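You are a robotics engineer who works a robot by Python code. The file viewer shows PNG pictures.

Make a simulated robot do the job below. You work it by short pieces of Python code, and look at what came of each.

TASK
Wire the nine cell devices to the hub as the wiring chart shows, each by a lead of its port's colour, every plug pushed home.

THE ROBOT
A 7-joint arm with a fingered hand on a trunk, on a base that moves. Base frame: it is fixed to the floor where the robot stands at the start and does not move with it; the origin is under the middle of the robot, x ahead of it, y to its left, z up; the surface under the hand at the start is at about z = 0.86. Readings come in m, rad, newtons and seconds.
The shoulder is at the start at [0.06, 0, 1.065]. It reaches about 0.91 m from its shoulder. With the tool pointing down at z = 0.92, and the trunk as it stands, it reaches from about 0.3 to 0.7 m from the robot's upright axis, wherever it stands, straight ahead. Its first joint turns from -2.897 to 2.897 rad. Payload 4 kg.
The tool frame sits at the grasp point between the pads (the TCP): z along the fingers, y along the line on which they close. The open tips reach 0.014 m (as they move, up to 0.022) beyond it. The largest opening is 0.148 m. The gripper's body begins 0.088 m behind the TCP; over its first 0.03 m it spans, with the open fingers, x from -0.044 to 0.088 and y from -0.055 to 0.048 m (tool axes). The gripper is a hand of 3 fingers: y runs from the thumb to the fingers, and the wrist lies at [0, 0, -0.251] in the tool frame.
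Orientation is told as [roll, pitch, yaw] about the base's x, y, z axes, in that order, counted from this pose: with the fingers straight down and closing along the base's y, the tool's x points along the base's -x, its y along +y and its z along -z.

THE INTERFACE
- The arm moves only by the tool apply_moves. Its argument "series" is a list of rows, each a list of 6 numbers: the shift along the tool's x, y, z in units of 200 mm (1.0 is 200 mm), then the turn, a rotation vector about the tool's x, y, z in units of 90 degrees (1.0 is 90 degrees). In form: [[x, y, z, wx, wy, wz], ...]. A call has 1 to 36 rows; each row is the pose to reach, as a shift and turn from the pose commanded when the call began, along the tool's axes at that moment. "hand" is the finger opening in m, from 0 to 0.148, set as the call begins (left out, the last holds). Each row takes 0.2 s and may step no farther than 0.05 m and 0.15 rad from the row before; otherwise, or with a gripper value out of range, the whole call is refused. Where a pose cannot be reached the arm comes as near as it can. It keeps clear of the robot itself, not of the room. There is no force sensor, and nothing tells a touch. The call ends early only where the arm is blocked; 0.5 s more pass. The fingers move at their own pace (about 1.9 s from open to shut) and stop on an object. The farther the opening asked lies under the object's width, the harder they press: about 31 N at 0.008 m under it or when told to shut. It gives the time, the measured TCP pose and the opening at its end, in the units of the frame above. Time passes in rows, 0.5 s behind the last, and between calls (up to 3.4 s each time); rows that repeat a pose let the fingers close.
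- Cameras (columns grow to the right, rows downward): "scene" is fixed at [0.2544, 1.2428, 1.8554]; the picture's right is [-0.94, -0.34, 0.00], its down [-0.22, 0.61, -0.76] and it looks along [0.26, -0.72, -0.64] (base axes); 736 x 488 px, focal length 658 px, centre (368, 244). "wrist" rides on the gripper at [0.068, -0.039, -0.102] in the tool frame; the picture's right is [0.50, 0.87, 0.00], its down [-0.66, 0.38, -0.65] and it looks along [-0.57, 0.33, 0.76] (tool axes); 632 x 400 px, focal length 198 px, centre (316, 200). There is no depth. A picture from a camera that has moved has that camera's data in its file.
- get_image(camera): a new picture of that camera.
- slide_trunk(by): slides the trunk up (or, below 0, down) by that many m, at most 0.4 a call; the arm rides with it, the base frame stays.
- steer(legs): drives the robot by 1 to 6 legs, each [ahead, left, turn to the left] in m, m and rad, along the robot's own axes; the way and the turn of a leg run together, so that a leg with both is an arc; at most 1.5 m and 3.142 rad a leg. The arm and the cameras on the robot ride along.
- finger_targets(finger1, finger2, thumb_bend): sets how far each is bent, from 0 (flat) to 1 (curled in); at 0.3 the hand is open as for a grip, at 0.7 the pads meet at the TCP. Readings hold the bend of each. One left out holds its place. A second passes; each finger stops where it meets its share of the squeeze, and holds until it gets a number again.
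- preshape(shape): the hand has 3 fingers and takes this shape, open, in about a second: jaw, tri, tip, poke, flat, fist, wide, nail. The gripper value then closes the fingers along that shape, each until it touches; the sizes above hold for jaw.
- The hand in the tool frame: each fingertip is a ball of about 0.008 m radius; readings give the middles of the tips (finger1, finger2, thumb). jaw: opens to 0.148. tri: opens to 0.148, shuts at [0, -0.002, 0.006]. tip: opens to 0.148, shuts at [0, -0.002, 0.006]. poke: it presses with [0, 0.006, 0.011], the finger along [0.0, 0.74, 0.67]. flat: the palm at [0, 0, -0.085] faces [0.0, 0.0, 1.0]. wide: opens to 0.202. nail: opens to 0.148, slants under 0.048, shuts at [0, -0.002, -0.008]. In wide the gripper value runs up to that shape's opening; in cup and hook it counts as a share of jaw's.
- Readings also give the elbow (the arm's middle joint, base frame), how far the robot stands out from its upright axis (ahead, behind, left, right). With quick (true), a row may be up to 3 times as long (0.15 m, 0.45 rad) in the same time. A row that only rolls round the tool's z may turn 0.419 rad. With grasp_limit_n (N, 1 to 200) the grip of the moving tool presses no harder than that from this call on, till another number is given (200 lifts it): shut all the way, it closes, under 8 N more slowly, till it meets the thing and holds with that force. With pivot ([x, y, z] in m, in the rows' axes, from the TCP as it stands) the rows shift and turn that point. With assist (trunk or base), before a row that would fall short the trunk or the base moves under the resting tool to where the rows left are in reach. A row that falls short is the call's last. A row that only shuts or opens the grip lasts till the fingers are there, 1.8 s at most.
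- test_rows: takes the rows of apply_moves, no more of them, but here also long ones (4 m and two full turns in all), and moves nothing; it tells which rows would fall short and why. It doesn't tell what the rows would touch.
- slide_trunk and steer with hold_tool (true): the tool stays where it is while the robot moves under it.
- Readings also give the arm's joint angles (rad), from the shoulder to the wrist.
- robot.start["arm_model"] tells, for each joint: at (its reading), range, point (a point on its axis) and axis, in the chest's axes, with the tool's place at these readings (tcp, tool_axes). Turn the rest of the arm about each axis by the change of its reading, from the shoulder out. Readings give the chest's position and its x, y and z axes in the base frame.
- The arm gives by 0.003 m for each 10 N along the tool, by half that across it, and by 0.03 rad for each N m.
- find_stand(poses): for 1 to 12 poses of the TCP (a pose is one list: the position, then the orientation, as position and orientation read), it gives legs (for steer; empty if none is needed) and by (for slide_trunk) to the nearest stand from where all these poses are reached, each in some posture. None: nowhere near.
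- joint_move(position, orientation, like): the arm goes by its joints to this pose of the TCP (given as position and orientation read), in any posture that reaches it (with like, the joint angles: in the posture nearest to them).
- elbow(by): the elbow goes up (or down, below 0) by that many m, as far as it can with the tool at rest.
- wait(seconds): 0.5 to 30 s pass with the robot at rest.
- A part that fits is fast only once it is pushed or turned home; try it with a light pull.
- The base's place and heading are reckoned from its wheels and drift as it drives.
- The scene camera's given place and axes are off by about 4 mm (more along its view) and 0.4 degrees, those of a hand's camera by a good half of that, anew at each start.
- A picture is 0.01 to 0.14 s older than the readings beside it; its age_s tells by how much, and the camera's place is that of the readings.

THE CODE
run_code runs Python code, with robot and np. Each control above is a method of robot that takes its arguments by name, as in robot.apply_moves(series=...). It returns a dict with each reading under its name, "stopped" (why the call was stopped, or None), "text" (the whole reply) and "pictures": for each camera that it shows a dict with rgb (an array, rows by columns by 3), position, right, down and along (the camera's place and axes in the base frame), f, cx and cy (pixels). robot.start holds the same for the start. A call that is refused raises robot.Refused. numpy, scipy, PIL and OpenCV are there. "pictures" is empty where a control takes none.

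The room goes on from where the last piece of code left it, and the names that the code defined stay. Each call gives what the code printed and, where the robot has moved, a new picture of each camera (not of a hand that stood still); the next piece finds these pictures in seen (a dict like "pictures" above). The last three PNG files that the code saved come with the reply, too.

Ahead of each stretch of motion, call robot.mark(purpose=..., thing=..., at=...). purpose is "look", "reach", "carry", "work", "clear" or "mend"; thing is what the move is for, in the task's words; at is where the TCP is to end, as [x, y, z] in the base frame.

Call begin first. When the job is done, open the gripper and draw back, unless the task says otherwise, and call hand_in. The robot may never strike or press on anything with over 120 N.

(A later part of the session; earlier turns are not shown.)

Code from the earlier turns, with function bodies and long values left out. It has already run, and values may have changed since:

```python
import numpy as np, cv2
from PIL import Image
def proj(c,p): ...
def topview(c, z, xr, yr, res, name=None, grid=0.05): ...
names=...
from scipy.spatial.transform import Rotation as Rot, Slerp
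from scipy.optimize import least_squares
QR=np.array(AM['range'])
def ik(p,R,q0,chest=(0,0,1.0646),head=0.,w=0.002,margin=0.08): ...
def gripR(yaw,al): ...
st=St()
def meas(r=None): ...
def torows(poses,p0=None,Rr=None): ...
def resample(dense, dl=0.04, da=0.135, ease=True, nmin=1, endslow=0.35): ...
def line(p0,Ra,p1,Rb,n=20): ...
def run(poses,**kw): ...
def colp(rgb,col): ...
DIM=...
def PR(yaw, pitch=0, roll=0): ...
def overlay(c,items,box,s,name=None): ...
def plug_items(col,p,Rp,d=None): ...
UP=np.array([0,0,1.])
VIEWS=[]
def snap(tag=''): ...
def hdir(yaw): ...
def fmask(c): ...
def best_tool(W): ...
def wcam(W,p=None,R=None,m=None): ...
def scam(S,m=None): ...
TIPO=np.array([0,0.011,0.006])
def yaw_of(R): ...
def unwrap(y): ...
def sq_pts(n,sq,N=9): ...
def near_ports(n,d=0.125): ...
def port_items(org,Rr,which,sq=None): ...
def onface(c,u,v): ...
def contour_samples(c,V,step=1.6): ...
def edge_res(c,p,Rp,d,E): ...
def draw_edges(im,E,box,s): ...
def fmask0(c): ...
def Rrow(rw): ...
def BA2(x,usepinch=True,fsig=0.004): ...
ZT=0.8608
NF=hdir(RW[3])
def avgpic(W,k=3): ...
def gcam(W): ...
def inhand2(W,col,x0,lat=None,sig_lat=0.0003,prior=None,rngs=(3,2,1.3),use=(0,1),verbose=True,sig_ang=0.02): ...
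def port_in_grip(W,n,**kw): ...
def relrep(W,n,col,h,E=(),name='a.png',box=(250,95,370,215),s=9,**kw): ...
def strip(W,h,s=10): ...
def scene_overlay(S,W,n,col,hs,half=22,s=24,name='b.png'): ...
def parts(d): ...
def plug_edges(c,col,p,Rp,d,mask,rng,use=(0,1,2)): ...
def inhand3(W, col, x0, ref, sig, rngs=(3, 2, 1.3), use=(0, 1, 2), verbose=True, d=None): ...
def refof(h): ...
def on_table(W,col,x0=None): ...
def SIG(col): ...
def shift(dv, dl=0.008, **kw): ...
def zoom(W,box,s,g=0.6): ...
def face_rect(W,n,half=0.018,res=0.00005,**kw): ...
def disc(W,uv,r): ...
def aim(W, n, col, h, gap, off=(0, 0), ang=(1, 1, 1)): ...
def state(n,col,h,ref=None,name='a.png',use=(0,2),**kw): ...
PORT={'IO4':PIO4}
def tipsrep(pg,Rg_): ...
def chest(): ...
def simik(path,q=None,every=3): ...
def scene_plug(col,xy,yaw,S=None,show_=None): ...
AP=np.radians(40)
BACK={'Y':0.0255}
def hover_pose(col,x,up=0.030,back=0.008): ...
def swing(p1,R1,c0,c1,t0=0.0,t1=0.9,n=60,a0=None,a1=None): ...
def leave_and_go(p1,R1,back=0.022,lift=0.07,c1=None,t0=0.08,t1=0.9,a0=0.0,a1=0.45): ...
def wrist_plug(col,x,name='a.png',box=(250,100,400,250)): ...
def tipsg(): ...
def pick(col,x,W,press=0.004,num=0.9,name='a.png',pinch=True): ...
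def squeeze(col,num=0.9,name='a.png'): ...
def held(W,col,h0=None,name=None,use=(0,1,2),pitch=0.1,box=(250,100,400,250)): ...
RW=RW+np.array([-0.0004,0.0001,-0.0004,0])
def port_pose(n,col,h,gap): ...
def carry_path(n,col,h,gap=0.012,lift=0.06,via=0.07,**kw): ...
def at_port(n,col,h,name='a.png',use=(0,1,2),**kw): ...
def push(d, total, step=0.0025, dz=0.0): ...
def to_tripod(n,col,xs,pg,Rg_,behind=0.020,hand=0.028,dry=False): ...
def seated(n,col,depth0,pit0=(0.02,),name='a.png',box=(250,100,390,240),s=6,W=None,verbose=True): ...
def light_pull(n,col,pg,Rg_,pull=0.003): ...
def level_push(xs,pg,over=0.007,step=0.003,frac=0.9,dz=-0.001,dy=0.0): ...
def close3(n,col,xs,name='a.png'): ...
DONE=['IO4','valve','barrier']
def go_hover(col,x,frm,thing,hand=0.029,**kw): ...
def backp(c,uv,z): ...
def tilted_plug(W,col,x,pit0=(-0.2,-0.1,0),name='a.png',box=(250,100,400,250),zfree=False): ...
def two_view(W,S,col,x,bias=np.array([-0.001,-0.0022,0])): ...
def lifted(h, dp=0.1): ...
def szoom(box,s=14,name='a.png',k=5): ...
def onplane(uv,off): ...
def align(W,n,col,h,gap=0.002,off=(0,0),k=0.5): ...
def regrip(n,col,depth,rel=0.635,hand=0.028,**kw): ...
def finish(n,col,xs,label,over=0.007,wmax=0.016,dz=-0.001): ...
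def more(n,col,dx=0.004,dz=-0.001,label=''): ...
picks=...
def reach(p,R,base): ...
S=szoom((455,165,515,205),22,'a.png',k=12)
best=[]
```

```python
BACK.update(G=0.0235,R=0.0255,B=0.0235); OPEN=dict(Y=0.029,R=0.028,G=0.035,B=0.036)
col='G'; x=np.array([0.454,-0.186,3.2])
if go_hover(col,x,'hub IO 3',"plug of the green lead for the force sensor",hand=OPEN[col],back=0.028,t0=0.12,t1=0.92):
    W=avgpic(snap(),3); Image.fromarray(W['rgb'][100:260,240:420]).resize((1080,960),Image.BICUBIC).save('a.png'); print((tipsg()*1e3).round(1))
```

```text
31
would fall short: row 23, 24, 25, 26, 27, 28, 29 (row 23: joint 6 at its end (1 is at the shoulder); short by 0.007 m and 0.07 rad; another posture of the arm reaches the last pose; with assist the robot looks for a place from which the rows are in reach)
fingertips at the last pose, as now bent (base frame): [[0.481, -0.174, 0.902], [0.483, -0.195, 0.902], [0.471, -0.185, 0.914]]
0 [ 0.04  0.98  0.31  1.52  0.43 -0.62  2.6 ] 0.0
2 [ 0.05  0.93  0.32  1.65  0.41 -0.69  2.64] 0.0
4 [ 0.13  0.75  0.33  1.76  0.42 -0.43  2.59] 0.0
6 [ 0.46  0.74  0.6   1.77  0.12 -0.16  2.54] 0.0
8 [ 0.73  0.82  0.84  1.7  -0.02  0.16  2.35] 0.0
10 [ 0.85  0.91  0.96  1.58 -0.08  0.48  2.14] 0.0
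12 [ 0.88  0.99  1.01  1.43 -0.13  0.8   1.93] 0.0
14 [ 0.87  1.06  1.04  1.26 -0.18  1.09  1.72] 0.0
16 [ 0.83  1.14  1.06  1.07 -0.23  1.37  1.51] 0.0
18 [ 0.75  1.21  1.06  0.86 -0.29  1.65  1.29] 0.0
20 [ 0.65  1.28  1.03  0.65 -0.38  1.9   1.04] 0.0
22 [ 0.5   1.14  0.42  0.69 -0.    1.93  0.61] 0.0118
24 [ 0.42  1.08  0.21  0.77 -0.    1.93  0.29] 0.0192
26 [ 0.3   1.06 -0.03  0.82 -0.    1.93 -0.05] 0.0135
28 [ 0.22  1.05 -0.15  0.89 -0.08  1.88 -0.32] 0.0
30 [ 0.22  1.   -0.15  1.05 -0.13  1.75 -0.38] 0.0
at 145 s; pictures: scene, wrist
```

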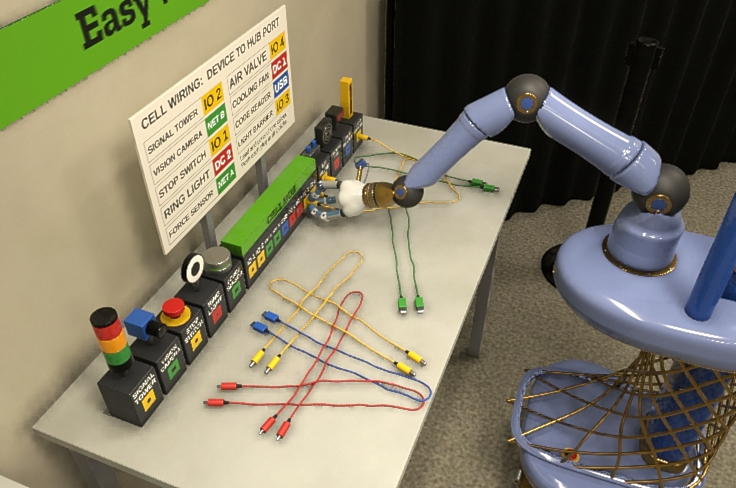

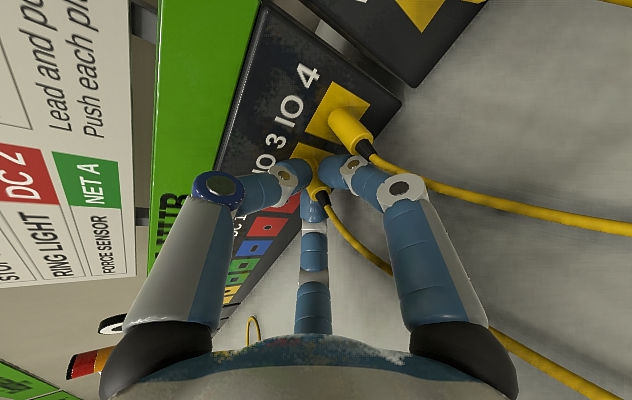

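```python
def go_hover(col,x,frm,thing,tries=None,**kw):
    p1,R1=hover_pose(col,x); ok=False
    for t in tries or [{},dict(c1=0.06*UP,t1=1.0),dict(c1=0.04*UP+0.03*hdir(x[2]),t1=1.0,t0=0.15),dict(c1=0.03*UP+0.06*hdir(x[2]),t1=1.0,t0=0.2)]:
        path=leave_and_go(p1,R1,**{**kw,**t}); r=robot.test_rows(series=torows(path[:36]))
        if 'every row is in reach' in r['text']: ok=True; break
        print(r['text'][:200])
    if not ok: simik(path,every=2); return False
    k=3 if OPEN[col]<0.03 else 5
    robot.mark(purpose='clear',thing='plug in the %s port'%frm,at=path[k-1][0].tolist())
    run(path[:k],hand=REL if 'REL' in globals() else 0.029)
    robot.mark(purpose='reach',thing=thing,at=p1.tolist())
    run(path[k:],**({} if abs(OPEN[col]-REL)<0.003 else dict(hand=OPEN[col])))
    st.last=robot.finger_targets(thumb_bend=1.0); return True
REL=0.029
if go_hover(col,x,'hub IO 3',"plug of the green lead for the force sensor",back=0.028):
    W=avgpic(snap(),3); Image.fromarray(W['rgb'][100:260,240:420]).resize((1080,960),Image.BICUBIC).save('a.png'); print((tipsg()*1e3).round(1))
```

```text
would fall short: row 21, 22, 23, 24, 25, 26, 27, 28 (row 21: joint 6 at its end (1 is at the shoulder); short by 0.004 m and 0.035 rad; another posture of the arm reaches the last pose; with assist t
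would fall short: row 29, 30 (row 29: joint 4 at its end (1 is at the shoulder); short by 0.004 m and 3.054 rad; another posture of the arm reaches the last pose; with assist the robot looks for a pla
would fall short: row 29, 30 (row 29: joint 4 at its end (1 is at the shoulder); short by 0.002 m and 3.054 rad; another posture of the arm reaches the last pose; with assist the robot looks for a pla
would fall short: row 30, 31 (row 30: joint 4 at its end (1 is at the shoulder); short by 0.002 m and 3.072 rad; another posture of the arm reaches the last pose; with assist the robot looks for a pla
0 [ 0.04  0.98  0.31  1.52  0.43 -0.62  2.6 ] 0.0
2 [ 0.05  0.93  0.32  1.65  0.41 -0.69  2.64] 0.0
4 [ 0.05  0.7   0.26  1.8   0.59 -0.43  2.54] 0.0
6 [ 0.38  0.62  0.47  1.88  0.33 -0.17  2.51] 0.0
8 [0.73 0.67 0.75 1.87 0.16 0.1  2.32] 0.0
10 [0.92 0.74 0.9  1.8  0.07 0.38 2.09] 0.0
12 [1.03 0.83 0.98 1.71 0.   0.65 1.86] 0.0
14 [ 1.07  0.92  1.02  1.58 -0.06  0.91  1.65] 0.0
16 [ 1.06  1.01  1.03  1.44 -0.13  1.18  1.46] 0.0
18 [ 1.01  1.07  1.03  1.29 -0.21  1.42  1.26] 0.0
20 [ 0.95  1.13  1.02  1.16 -0.3   1.64  1.06] 0.0
22 [ 0.89  1.17  1.01  1.06 -0.41  1.81  0.85] 0.0
24 [ 0.83  1.19  1.    1.01 -0.54  1.92  0.62] 0.0
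26 [ 0.72  1.12  0.79  1.01 -0.53  1.93  0.31] 0.0
28 [ 0.68  1.11  0.77  1.05 -0.66  1.92  0.1 ] 0.0
30 [ 0.64  1.12  0.77  1.05 -0.73  1.92 -0.  ] 0.0
at 145 s; pictures: scene, wrist
```

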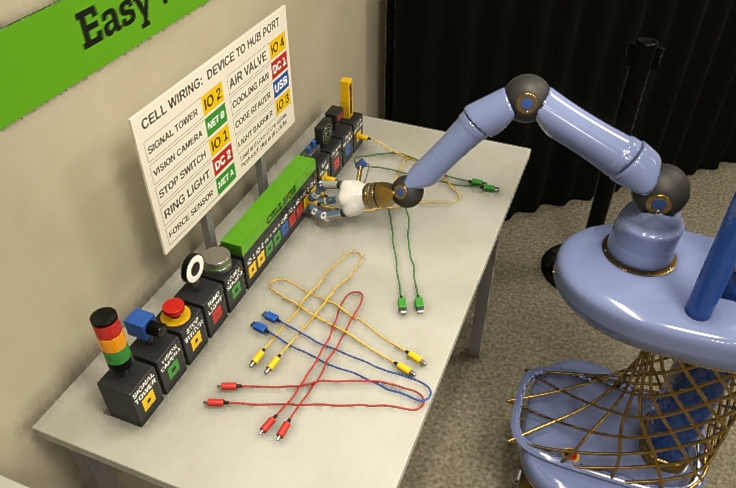

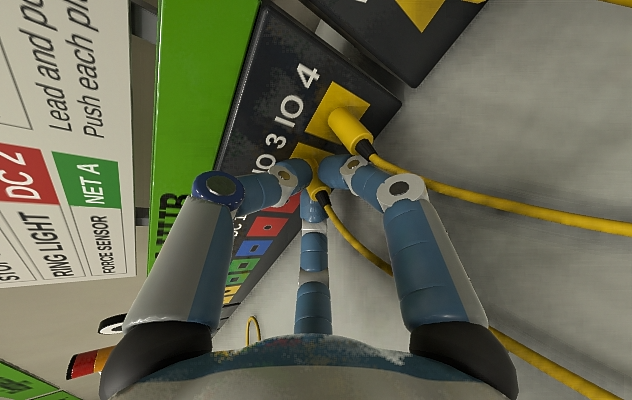

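```python
def torows(poses,p0=None,Rr=None):
    p0=st.p if p0 is None else p0; Rr=st.R if Rr is None else Rr; out=[]; prev=np.zeros(3)
    for p,R in poses:
        rv=Rot.from_matrix(Rr.T@R).as_rotvec(); m=np.linalg.norm(rv)
        if m>1:
            alt=rv*(1-2*np.pi/m)
            if np.linalg.norm(alt-prev)<np.linalg.norm(rv-prev): rv=alt
        prev=rv; out.append(list(map(float,np.r_[Rr.T@(p-p0)/0.2,rv/(np.pi/2)])))
    return out
if go_hover(col,x,'hub IO 3',"plug of the green lead for the force sensor",back=0.028,tries=[dict(c1=0.06*UP,t1=1.0),dict(c1=0.04*UP+0.03*hdir(x[2]),t1=1.0,t0=0.15)]):
    W=avgpic(snap(),3); Image.fromarray(W['rgb'][100:260,240:420]).resize((1080,960),Image.BICUBIC).save('a.png'); print((tipsg()*1e3).round(1))
```

```text
t 147.3 rows 5 err mm [ 2.  -0.6  0.6] rad [ 0.001 -0.003 -0.004] q [0.178, 0.78, 0.38, 1.756, 0.326, -0.457, 2.625] 
t 152.6 rows 25 err mm [1.7 0.2 0.4] rad [ 0.002  0.003 -0.002] q [0.604, 1.103, 0.688, 1.031, -0.675, 1.906, -0.037] 
vs cmd: cam [-0.   1.4 -0.2] [ 0.0014  0.0041 -0.0053] read [1.8 0.4 0.6] [ 0.0018  0.003  -0.0046] fk [2.1 0.4 0.1] [ 0.0018  0.0033 -0.0041]
[[ -6.4 -22.5 -12.5]
 [ -6.7  22.4 -13.1]
 [-45.1   0.1  13. ]]
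at 154 s; pictures: scene, wrist, a.png
```

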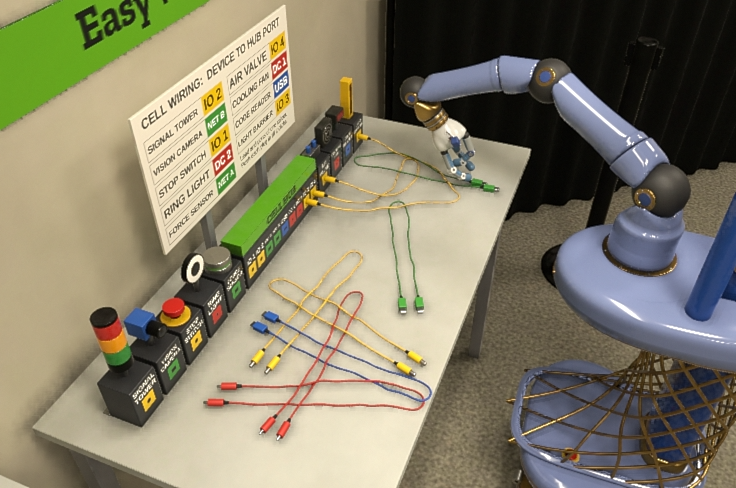

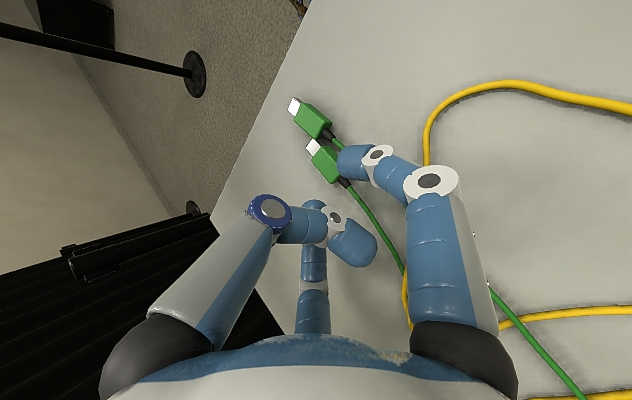

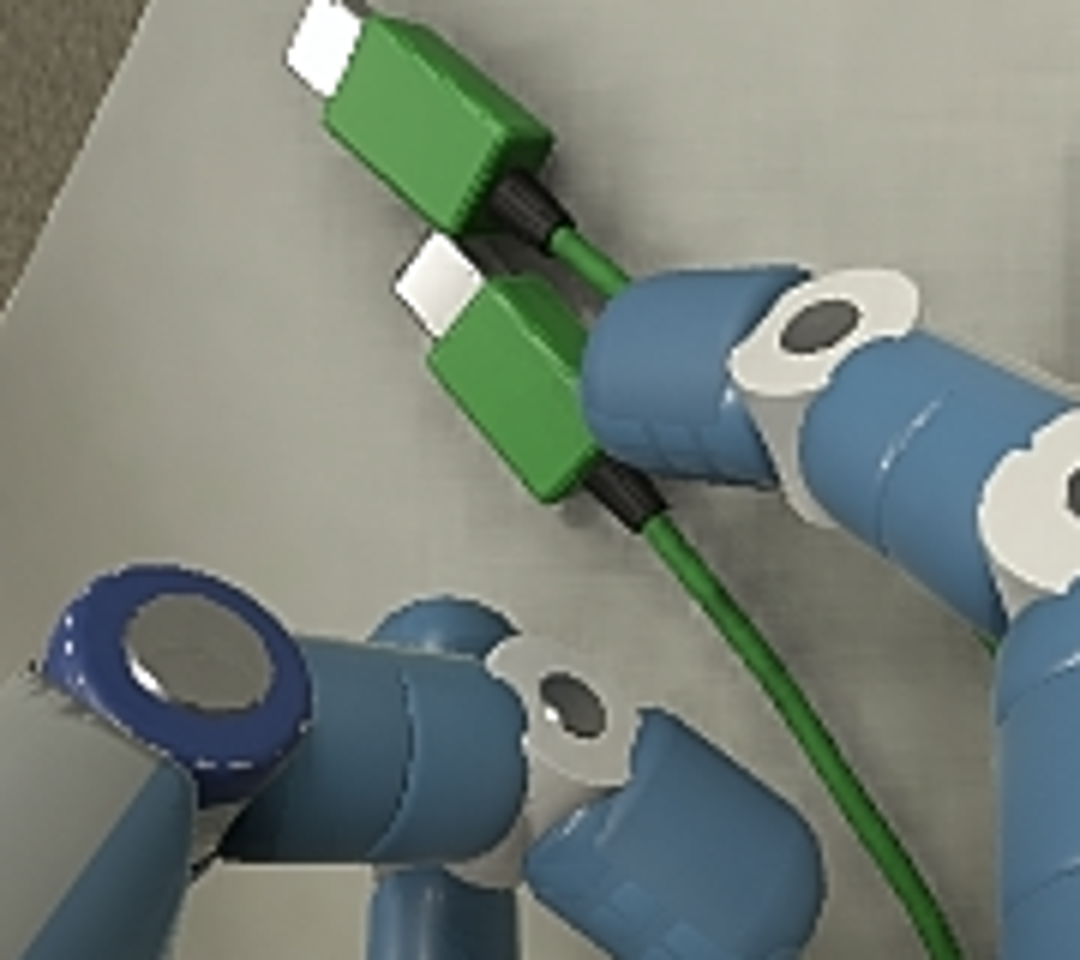

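```python
c=wcam(W); Z=lambda q:np.array(q,float)/6+[240,100]
# corners: (along, left, up) in units of L, w/2, h/2 ; tip corners in tl, tw/2, th/2
obsA=[('b',0,1,1,(322,120)),('b',0,-1,1,(368,12)),('b',-1,-1,1,(504,130)),('b',-1,1,1,(450,236)),('b',-1,-1,-1,(556,140)),('b',0,-1,-1,(418,22)),('t',1,1,1,(285,58)),('t',0,1,1,(328,99))]
obsB=[('b',0,1,1,(425,353)),('b',0,-1,1,(488,277)),('b',-1,1,1,(545,506)),('b',0,-1,-1,(540,277)),('t',1,1,1,(391,288)),('t',1,-1,1,(437,230))]
def cornerpts(obs,pose,dm):
    L,w,hh,tl,tw,th=dm; out=[]
    for k,a_,b_,c_,_ in obs: out.append([a_*L,b_*w/2,c_*hh/2] if k=='b' else [a_*tl,b_*tw/2,c_*th/2])
    return np.array(out)@PR(*pose[2:5]).T+[pose[0],pose[1],ZT+hh/2+pose[5]]
def F(v):
    dm=v[12:]; r=[]
    for obs,pose in((obsA,v[:6]),(obsB,v[6:12])):
        r+=list((proj(c,cornerpts(obs,pose,dm))-np.array([Z(o[4]) for o in obs])).ravel()/0.4); r+=list(pose[3:5]/0.03)+[pose[5]/0.0003]
    return np.r_[r,(dm[5]-0.008)/0.002]
v0=np.r_[0.419,-0.17,3.15,0,0,0,0.454,-0.186,3.25,0,0,0,0.028,0.018,0.015,0.011,0.012,0.008]
s=least_squares(F,v0,x_scale=[1e-3,1e-3,.03,.03,.03,1e-3]*2+[1e-3]*6); print(s.x[:6].round(4),s.x[6:12].round(4),(s.x[12:]*1e3).round(1),np.sqrt(np.mean(s.fun**2)))
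print((np.sqrt(np.diag(np.linalg.inv(s.jac.T@s.jac)))[12:]*1e3).round(2)); vG=s.x
```

```text
[ 0.4178 -0.1732  3.2362 -0.0289 -0.0156 -0.    ] [ 0.4532 -0.186   3.082  -0.0162  0.005   0.    ] [27.4 15.2 12.  10.6 10.6 10.6] 0.7965792024942885
[0.33 0.25 0.46 0.33 0.42 0.81]
at 154 s; pictures: none, as the robot has not moved
```

```python
def fit_dims(W,col,poses,d0,keys=('L','w','h','tl','tw','th'),rngs=(2,1.5,1.2),box=(250,85,400,215),s_=8,name='a.png',sig=0.002):
    c=wcam(W); m=fmask0(c); k=len(keys); N=len(poses)
    def un(v,i):
        d=dict(d0); d.update(zip(keys,v[3*N:]))
        if d['kind']=='cyl': d['h']=d['w']; d['th']=d['tw']
        q=v[3*i:3*i+3]; return np.r_[q[:2],ZT+d['h']/2],PR(q[2]),d
    v=np.r_[np.ravel(poses),[d0[q] for q in keys]]; v0=v.copy()
    for rng in rngs:
        Es=[plug_edges(c,col,*un(v,i),m,rng) for i in range(N)]
        s=least_squares(lambda v:np.r_[np.concatenate([edge_res(c,*un(v,i),Es[i]) for i in range(N)])/0.3,(v[3*N:]-v0[3*N:])/sig],v,x_scale=[1e-3,1e-3,.03]*N+[1e-3]*k,loss='soft_l1'); v=s.x
    sd=np.sqrt(np.diag(np.linalg.inv(s.jac.T@s.jac)))
    print(v[:3*N].round(4),dict(zip(keys,(v[3*N:]*1e3).round(2))),(sd[3*N:]*1e3).round(2),[len(E) for E in Es],[edge_res(c,*un(v,i),Es[i]).std().round(2) for i in range(N)])
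    im=overlay(c,sum([plug_items(col,*un(v,i)) for i in range(N)],[]),box,s_)
    for E in Es: im=draw_edges(im,E,box,s_)
    Image.fromarray(im).save(name); return v
d0=dict(DIM['G'],L=0.028,w=0.016,h=0.013,tl=0.011,tw=0.011,th=0.009,bl=0.0102,b0=0.0076,b1=0.0052)
v=fit_dims(W,'G',[vG[:3],vG[6:9]],d0)
```

```text
[ 0.4187 -0.1731  3.2302  0.4536 -0.1857  3.0902] {'L': np.float64(27.18), 'w': np.float64(16.49), 'h': np.float64(13.85), 'tl': np.float64(10.92), 'tw': np.float64(10.8), 'th': np.float64(9.35)} [0.15 0.12 0.26 0.18 0.23 0.53] [89, 84] [np.float64(0.24), np.float64(0.32)]
at 154 s; pictures: a.png
```

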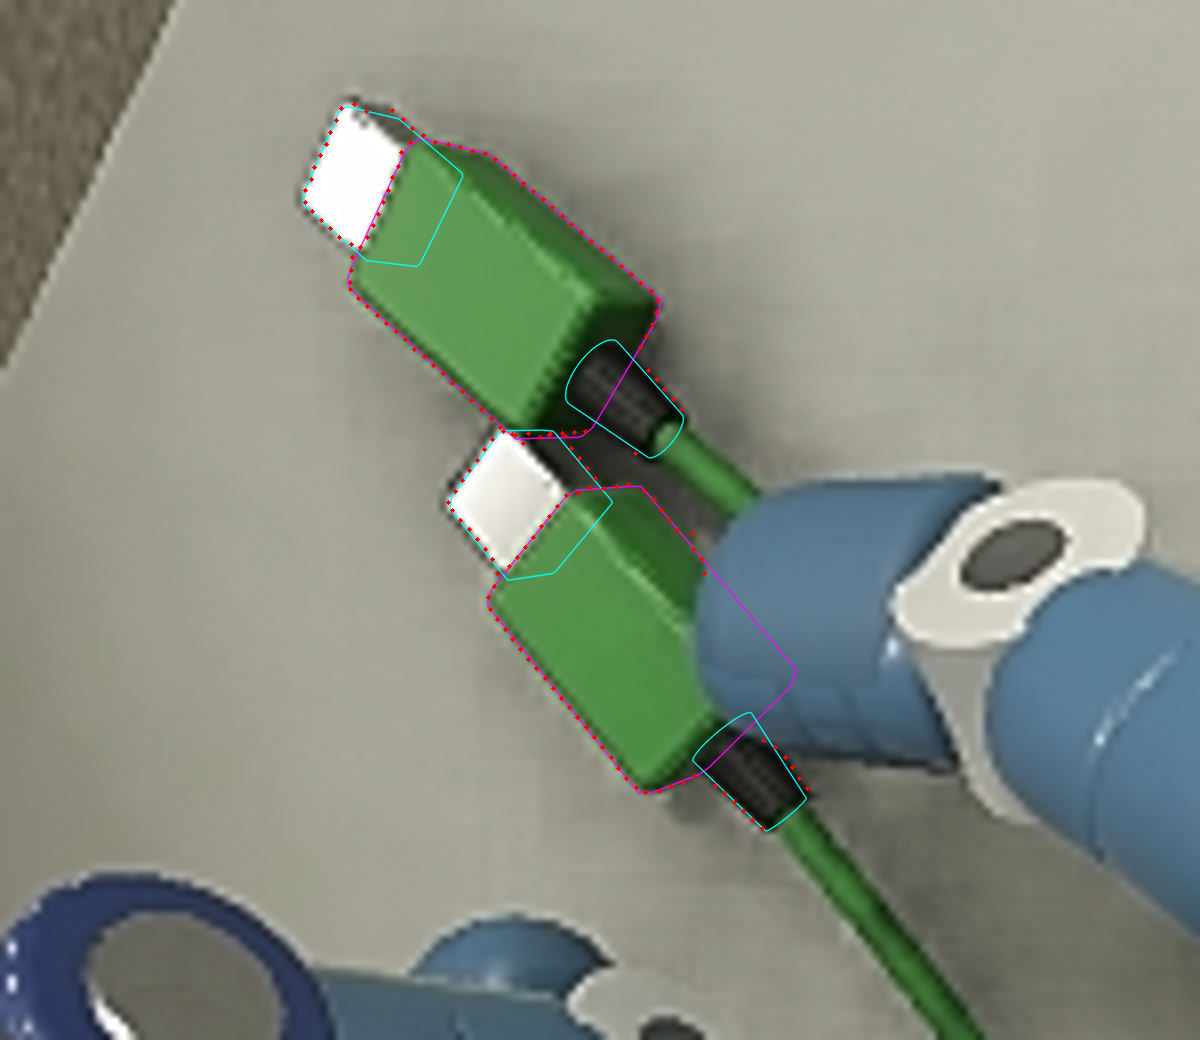

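```python
DIM['G']=dict(kind='box',L=0.0274,w=0.0165,h=0.0138,tl=0.011,tw=0.011,th=0.009,bl=0.0102,b0=0.0076,b1=0.0052)
x=v[3:6].copy(); BACK['G']=0.0225
robot.mark(purpose='reach',thing="plug of the green lead for the force sensor",at=(np.r_[x[:2],ZT+0.0065]-BACK[col]*hdir(x[2])-gripR(x[2],AP)@TIPO).tolist())
h=pick(col,x,W,press=0.0065,num=0.9)
```

```text
t 155.2 rows 5 err mm [1.6 0.6 0.7] rad [-0.001  0.004  0.001] q [0.641, 1.133, 0.663, 1.065, -0.63, 1.84, 0.045] 
tips open [[-5.7, -21.7, -9.9], [-6.6, 21.7, -10.4]] [0.62, 0.61, 1.0]
tips shut [[0.5, 3.0, 14.3], [-4.0, 18.3, -11.4]] [0.81, 0.63, 1.0]
vs cmd: cam [-1.9 -0.8  0.6] [ 0.0004  0.0063 -0.001 ] read [-0.2 -0.5  1. ] [-0.0017  0.006   0.0012] fk [ 0.9 -0.3  0.7] [-0.0006  0.006  -0.0009]
tips above table 20.4
in hand mm [21.88 10.78 -0.24] ypr [ 0.001 -0.056 -0.   ] sd [0.6  0.58 0.9 ] [0.016 0.042 0.037] n 27 rms 0.66
pinch behind front 23.6 tips above axis 0.4
axis at the pinch above table 20.0
at 156 s; pictures: scene, wrist, a.png
```

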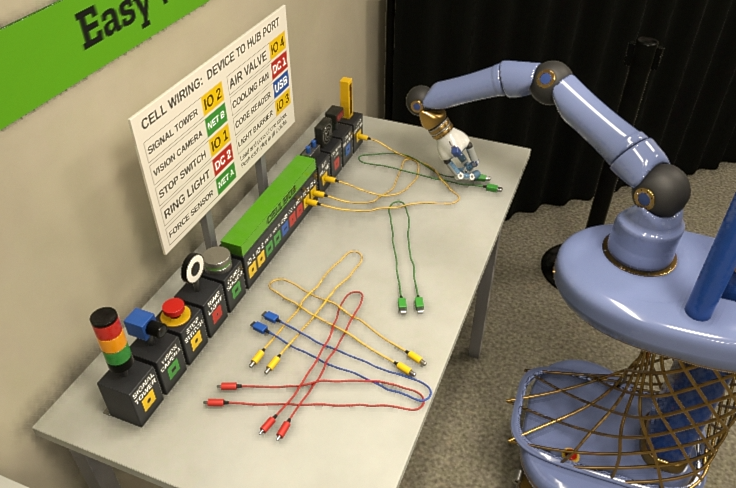

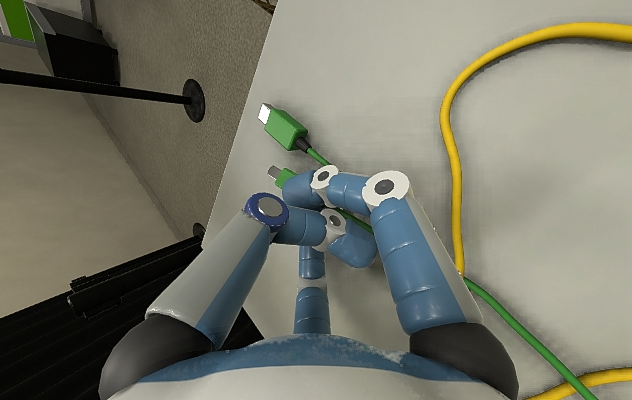

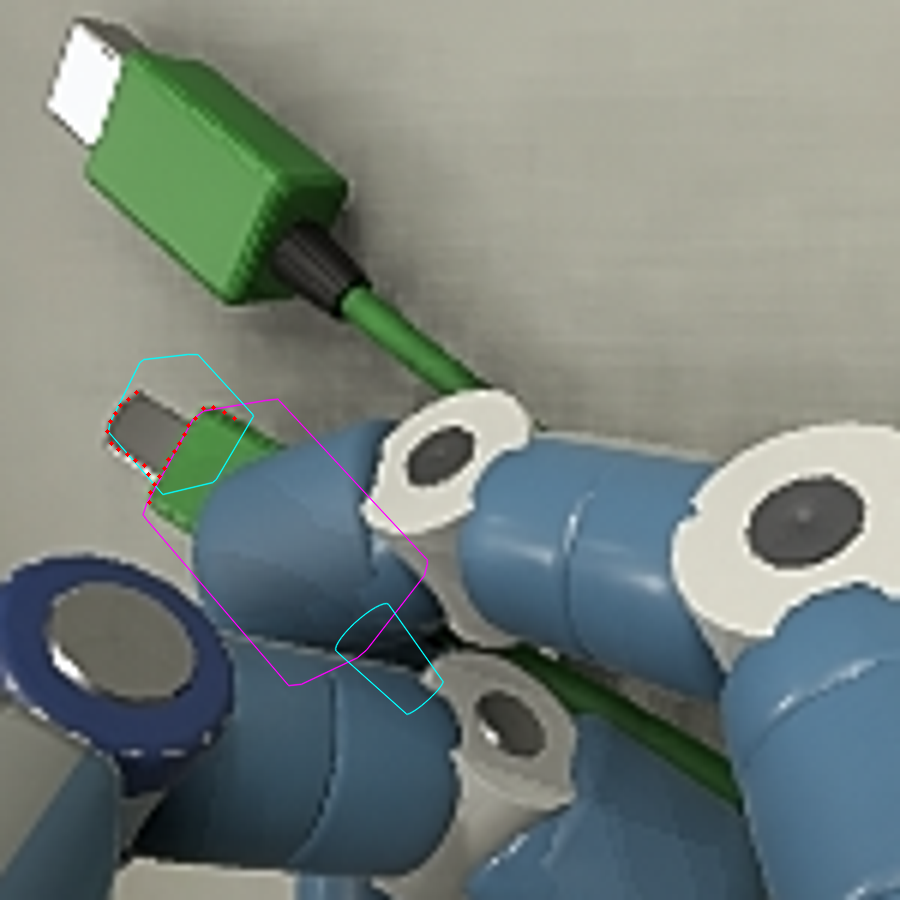

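```python
robot.mark(purpose='mend',thing="roll the green plug flat again",at=st.p.tolist())
st.last=robot.finger_targets(finger1=0.70,finger2=0.66); print((tipsg()*1e3).round(1),st.last['bend'])
W=avgpic(snap(),3); Image.fromarray(W['rgb'][100:260,240:420]).resize((1080,960),Image.BICUBIC).save('a.png')
```

```text
[[  4.9  -3.1  -1. ]
 [ -7.3  18.2 -11.8]
 [-45.7   0.1  13.3]] [0.73, 0.62, 1.0]
vs cmd: cam [-1.1  1.6  2.5] [ 0.0027  0.0053 -0.0011] read [0.4 2.1 1.3] [0.0013 0.0058 0.0012] fk [1.7 1.8 1.9] [0.0039 0.0046 0.0005]
at 158 s; pictures: scene, wrist, a.png
```

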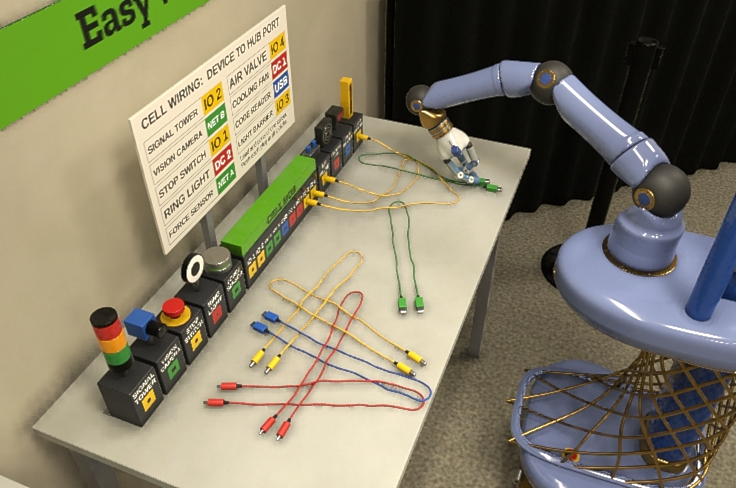

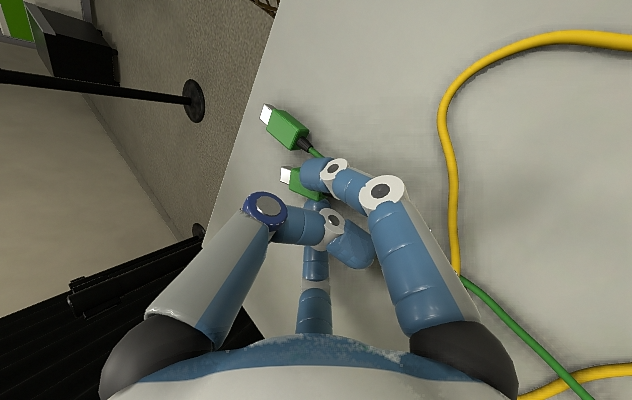

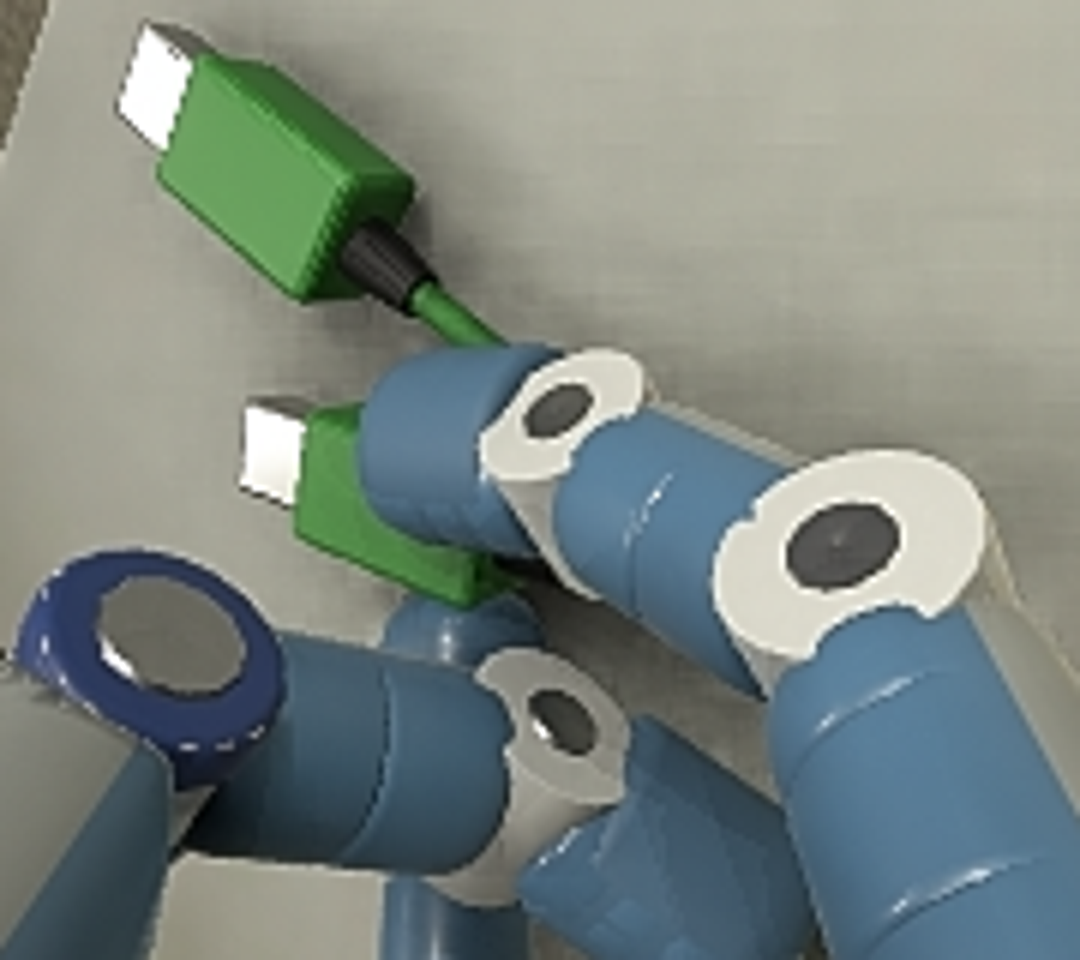

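```python
robot.mark(purpose='mend',thing="grip the green plug anew",at=(st.p+0.02*UP).tolist())
run([(st.p+0.005*UP,st.R),(st.p+0.013*UP,st.R),(st.p+0.02*UP,st.R)])
st.last=robot.finger_targets(finger1=0.622,finger2=0.622); print((tipsg()*1e3).round(1),st.last['bend'])
W=avgpic(snap(),3); Image.fromarray(W['rgb'][100:260,240:420]).resize((1080,960),Image.BICUBIC).save('a.png')
```

```text
t 158.8 rows 3 err mm [-0.   0.3  0.3] rad [-0.001  0.004  0.001] q [0.641, 1.103, 0.665, 1.061, -0.616, 1.868, 0.037] 
[[ -5.1 -19.9 -11.6]
 [ -4.8  19.7 -11.4]
 [-45.7   0.1  13.3]] [0.62, 0.62, 0.99]
vs cmd: cam [0.3 0.4 1.9] [ 0.0019  0.0065 -0.0013] read [-0.   0.3  0.2] [-0.0008  0.0039  0.0032] fk [ 2.4 -0.6  0.1] [-0.0014  0.0033  0.0006]
at 160 s; pictures: scene, wrist, a.png
```

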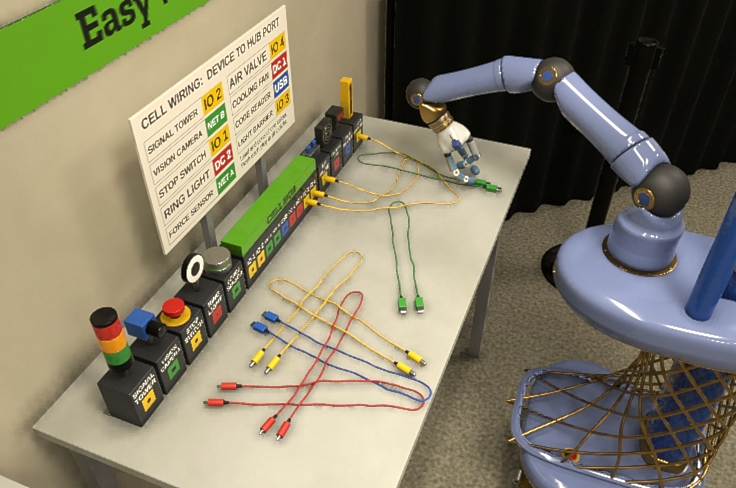

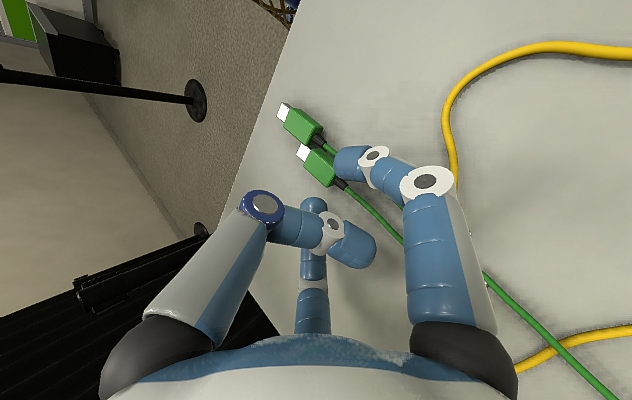

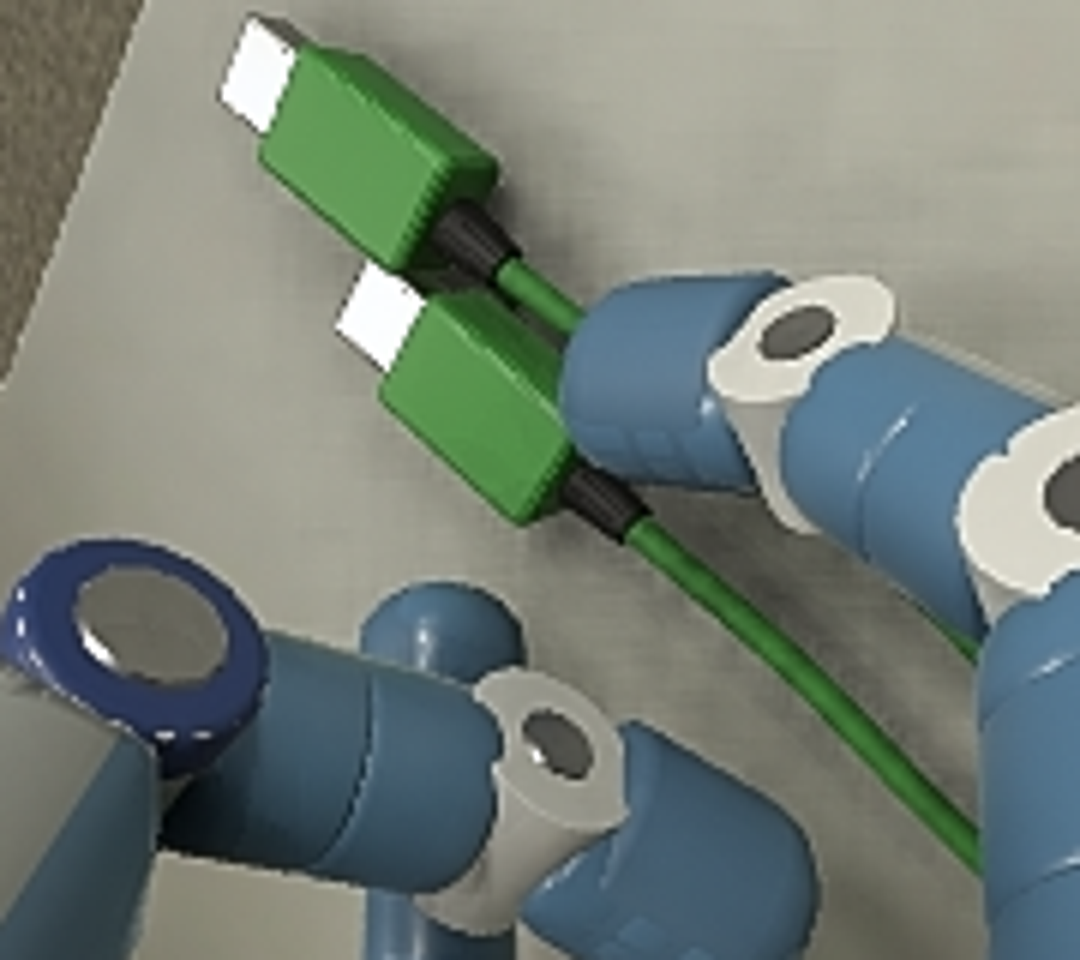

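```python
v=fit_dims(W,'G',[[0.4187,-0.1731,3.23],[0.451,-0.1865,3.2]],DIM['G'],rngs=(3,2,1.5,1.2),sig=0.0002)
def cords_near(W,x,cols='YRGB',rad=0.045):
    c=wcam(W); out=[]
    for cl in cols:
        g=(colp(c['rgb'],cl)>0.6)&~fmask(c); vs,us=np.nonzero(g[:335]); 
        if len(us)==0: continue
        P=backp(c,np.c_[us+.5,vs+.5],ZT+0.002); L=(P-np.r_[x[:2],0])@PR(x[2])
        for a0 in np.arange(-0.07,0.011,0.01):
            for sg in(-1,1):
                k=(L[:,0]>a0)&(L[:,0]<a0+0.01)&(L[:,1]*sg>0.0085)&(L[:,1]*sg<rad)
                if k.sum()>5: out.append((cl,round(a0*1e3+5),(np.percentile(L[k,1],[10,90])*1e3).round().tolist()))
    print(out)
x=v[3:6].copy(); cords_near(W,x)
```

```text
[ 0.4155 -0.1746  3.1598  0.4497 -0.1884  3.1506] {'L': np.float64(27.24), 'w': np.float64(16.62), 'h': np.float64(13.83), 'tl': np.float64(11.2), 'tw': np.float64(10.78), 'th': np.float64(8.99)} [0.27 0.11 0.18 0.22 0.23 0.19] [47, 36] [np.float64(0.35), np.float64(0.44)]
[('G', -15, [9.0, 13.0]), ('G', -5, [-14.0, -11.0]), ('G', -5, [9.0, 14.0]), ('G', 5, [-14.0, -10.0]), ('G', 5, [9.0, 14.0]), ('G', 15, [-22.0, -11.0]), ('G', 15, [9.0, 13.0])]
at 160 s; pictures: a.png
```

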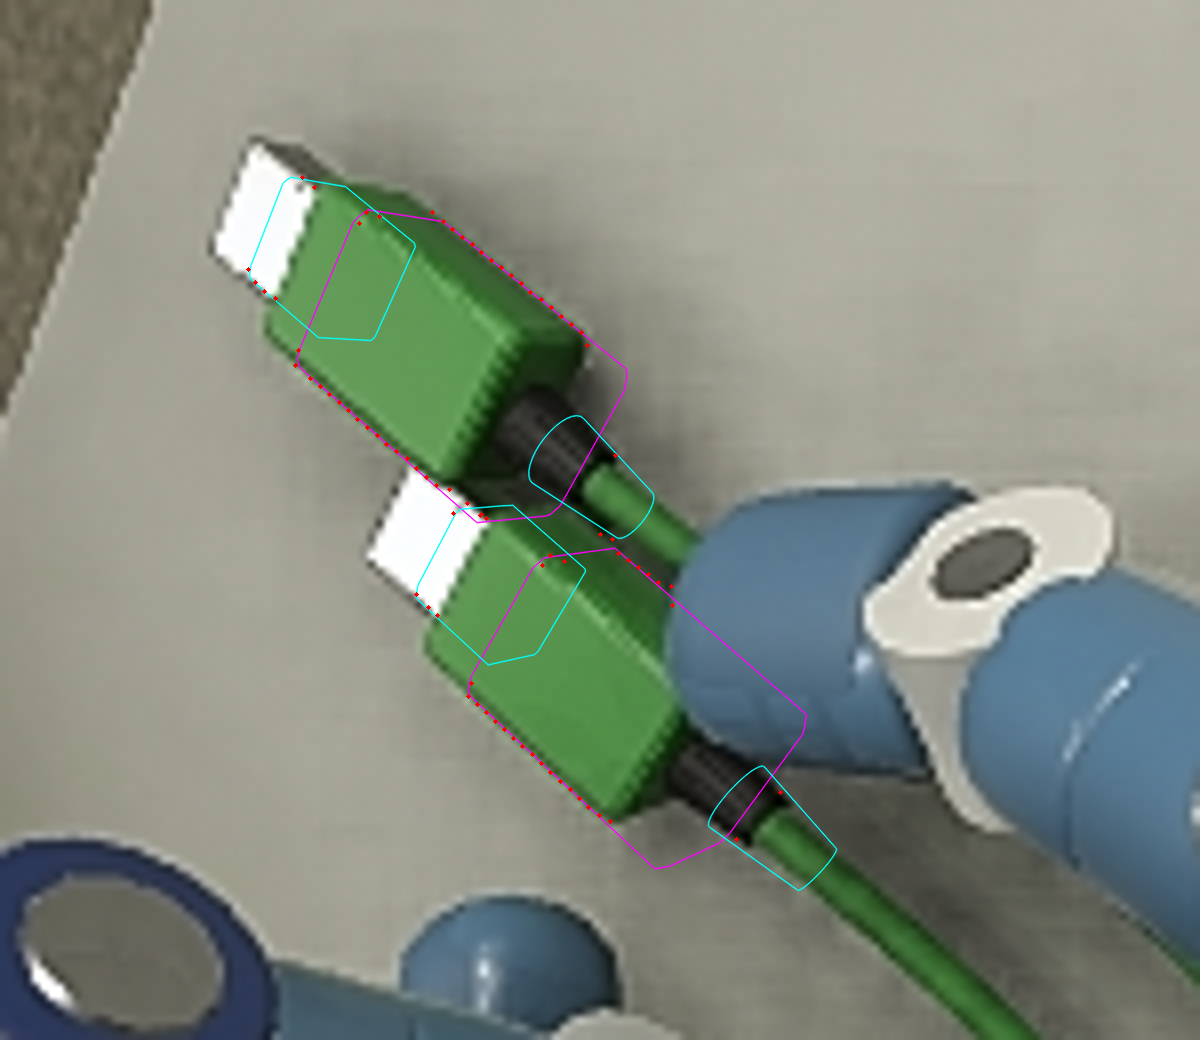

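```python
v=fit_dims(W,'G',[[0.410,-0.1746,3.16],[0.443,-0.1884,3.15]],DIM['G'],rngs=(3,2,1.5,1.2),sig=0.0002)
x=v[3:6].copy(); cords_near(W,x)
c=wcam(W); P=backp(c,[[240+565/6,100+325/6],[240+970/6,100+645/6],[487,272]],ZT+0.002); print(((P-np.r_[x[:2],0])@PR(x[2]))[:,:2].round(4))
```

```text
[ 0.4101 -0.1748  3.1695  0.443  -0.1885  3.1536] {'L': np.float64(27.41), 'w': np.float64(16.74), 'h': np.float64(13.75), 'tl': np.float64(11.02), 'tw': np.float64(10.61), 'th': np.float64(9.03)} [0.11 0.09 0.15 0.1  0.18 0.18] [89, 85] [np.float64(0.3), np.float64(0.28)]
[('G', -25, [9.0, 13.0]), ('G', -15, [-15.0, -11.0]), ('G', -15, [9.0, 14.0]), ('G', -5, [-14.0, -10.0]), ('G', -5, [9.0, 14.0]), ('G', 5, [-22.0, -16.0]), ('G', 5, [9.0, 13.0]), ('G', 15, [-21.0, -10.0])]
[[-0.0135 -0.0122]
 [-0.0756 -0.0145]
 [-0.1343 -0.018 ]]
at 160 s; pictures: a.png
```

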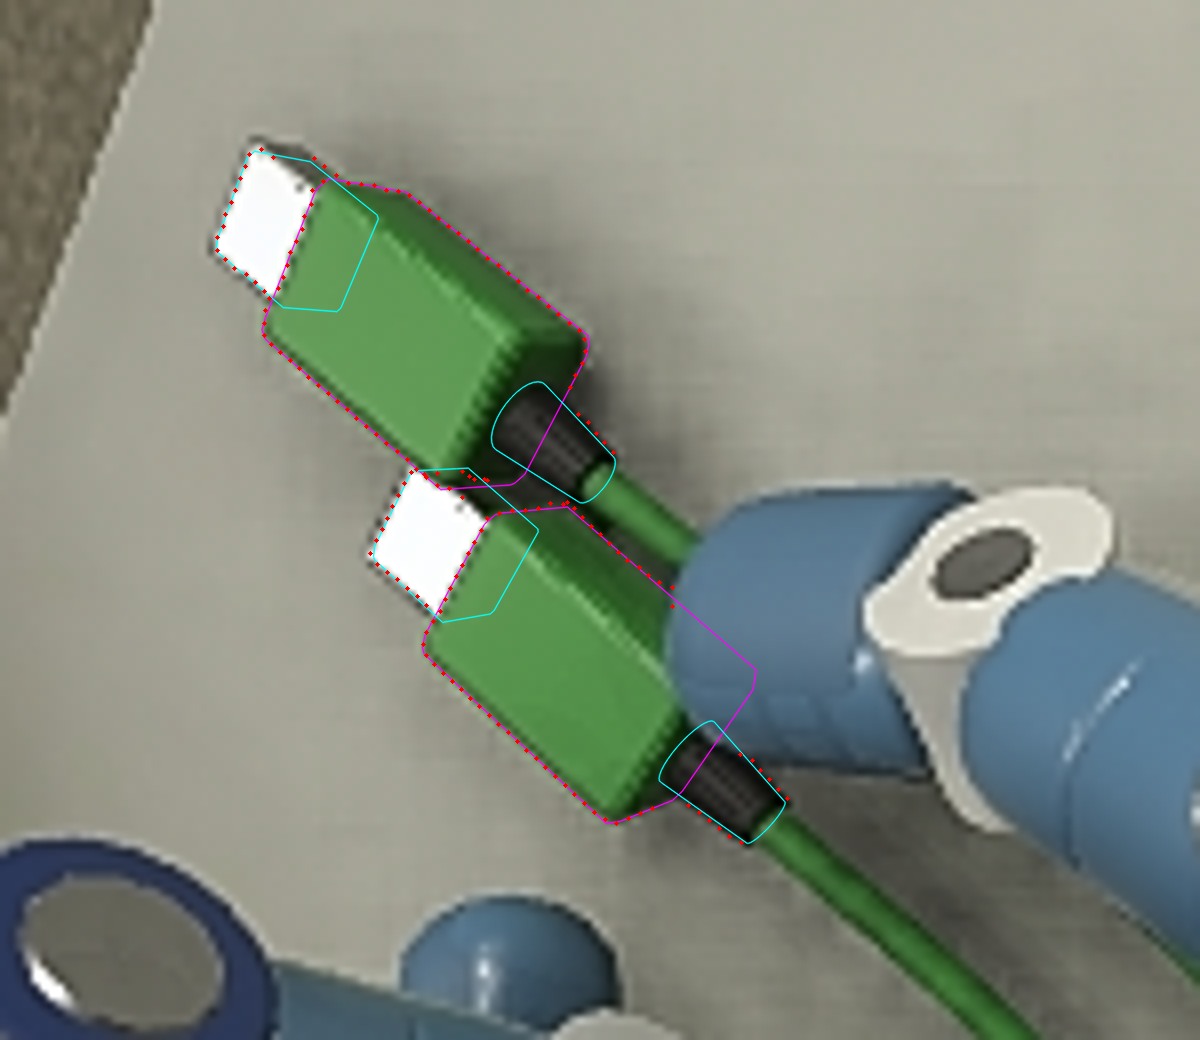

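```python
def descend(col,x,W,press,back=None):
    pb,Rb=best_tool(W); lag=(pb-st.p)*0.5
    Rg=gripR(x[2],AP); g=np.r_[x[:2],ZT+press]-(back or BACK[col])*hdir(x[2]); p1=g-Rg@TIPO-lag*[1,1,0]
    hgt=st.p[2]-p1[2]; top=min(0.018,hgt); pm=p1+top*UP-0.001*hdir(x[2])
    path=resample(line(st.p,st.R,pm,Rg),dl=0.012,da=0.1,ease=False)+[(p1+0.45*top*UP,Rg),(p1+0.11*top*UP,Rg),(p1,Rg)]
    r=run(path); tipsz(); return r
def tipsz():
    pm,Rm=meas(); t=np.array(st.last['fingertips'])[:2]
    print('tips',(tipsg()[:2]*1e3).round(1).tolist(),'above table',((pm+t@Rm.T)[:,2]*1e3-ZT*1e3).round(1),st.last['bend'])
descend(col,x,W,0.0088,back=0.021)
st.last=robot.finger_targets(finger1=0.665,finger2=0.665); tipsz()
W=avgpic(snap(),2); h,E=held(W,col,name='a.png',pitch=0)
```

```text
t 161.1 rows 4 err mm [0.7 1.  0.8] rad [ 0.003 -0.002 -0.002] q [0.674, 1.093, 0.689, 1.173, -0.663, 1.794, 0.03] 
tips [[-5.1, -19.9, -11.6], [-4.8, 19.7, -11.4]] above table [9.6 9.7] [0.62, 0.62, 1.0]
tips [[-1.5, -14.3, -9.0], [-1.4, 14.5, -10.1]] above table [12.3 11.1] [0.65, 0.65, 1.0]
vs cmd: cam [-1.   0.6 -0.4] [ 0.0038 -0.0033 -0.002 ] read [0.7 1.  0.8] [ 0.003  -0.0021 -0.0023] fk [ 1.  -0.1  0.2] [ 0.0016 -0.0037 -0.0026]
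in hand mm [ 17.64   0.59 -13.31] ypr [ 0.021 -0.001  0.008] sd [0.28 0.37 0.61] [0.012 0.022 0.034] n 91 rms 0.39
pinch behind front 19.1 tips above axis 3.7
at 163 s; pictures: scene, wrist, a.png
```

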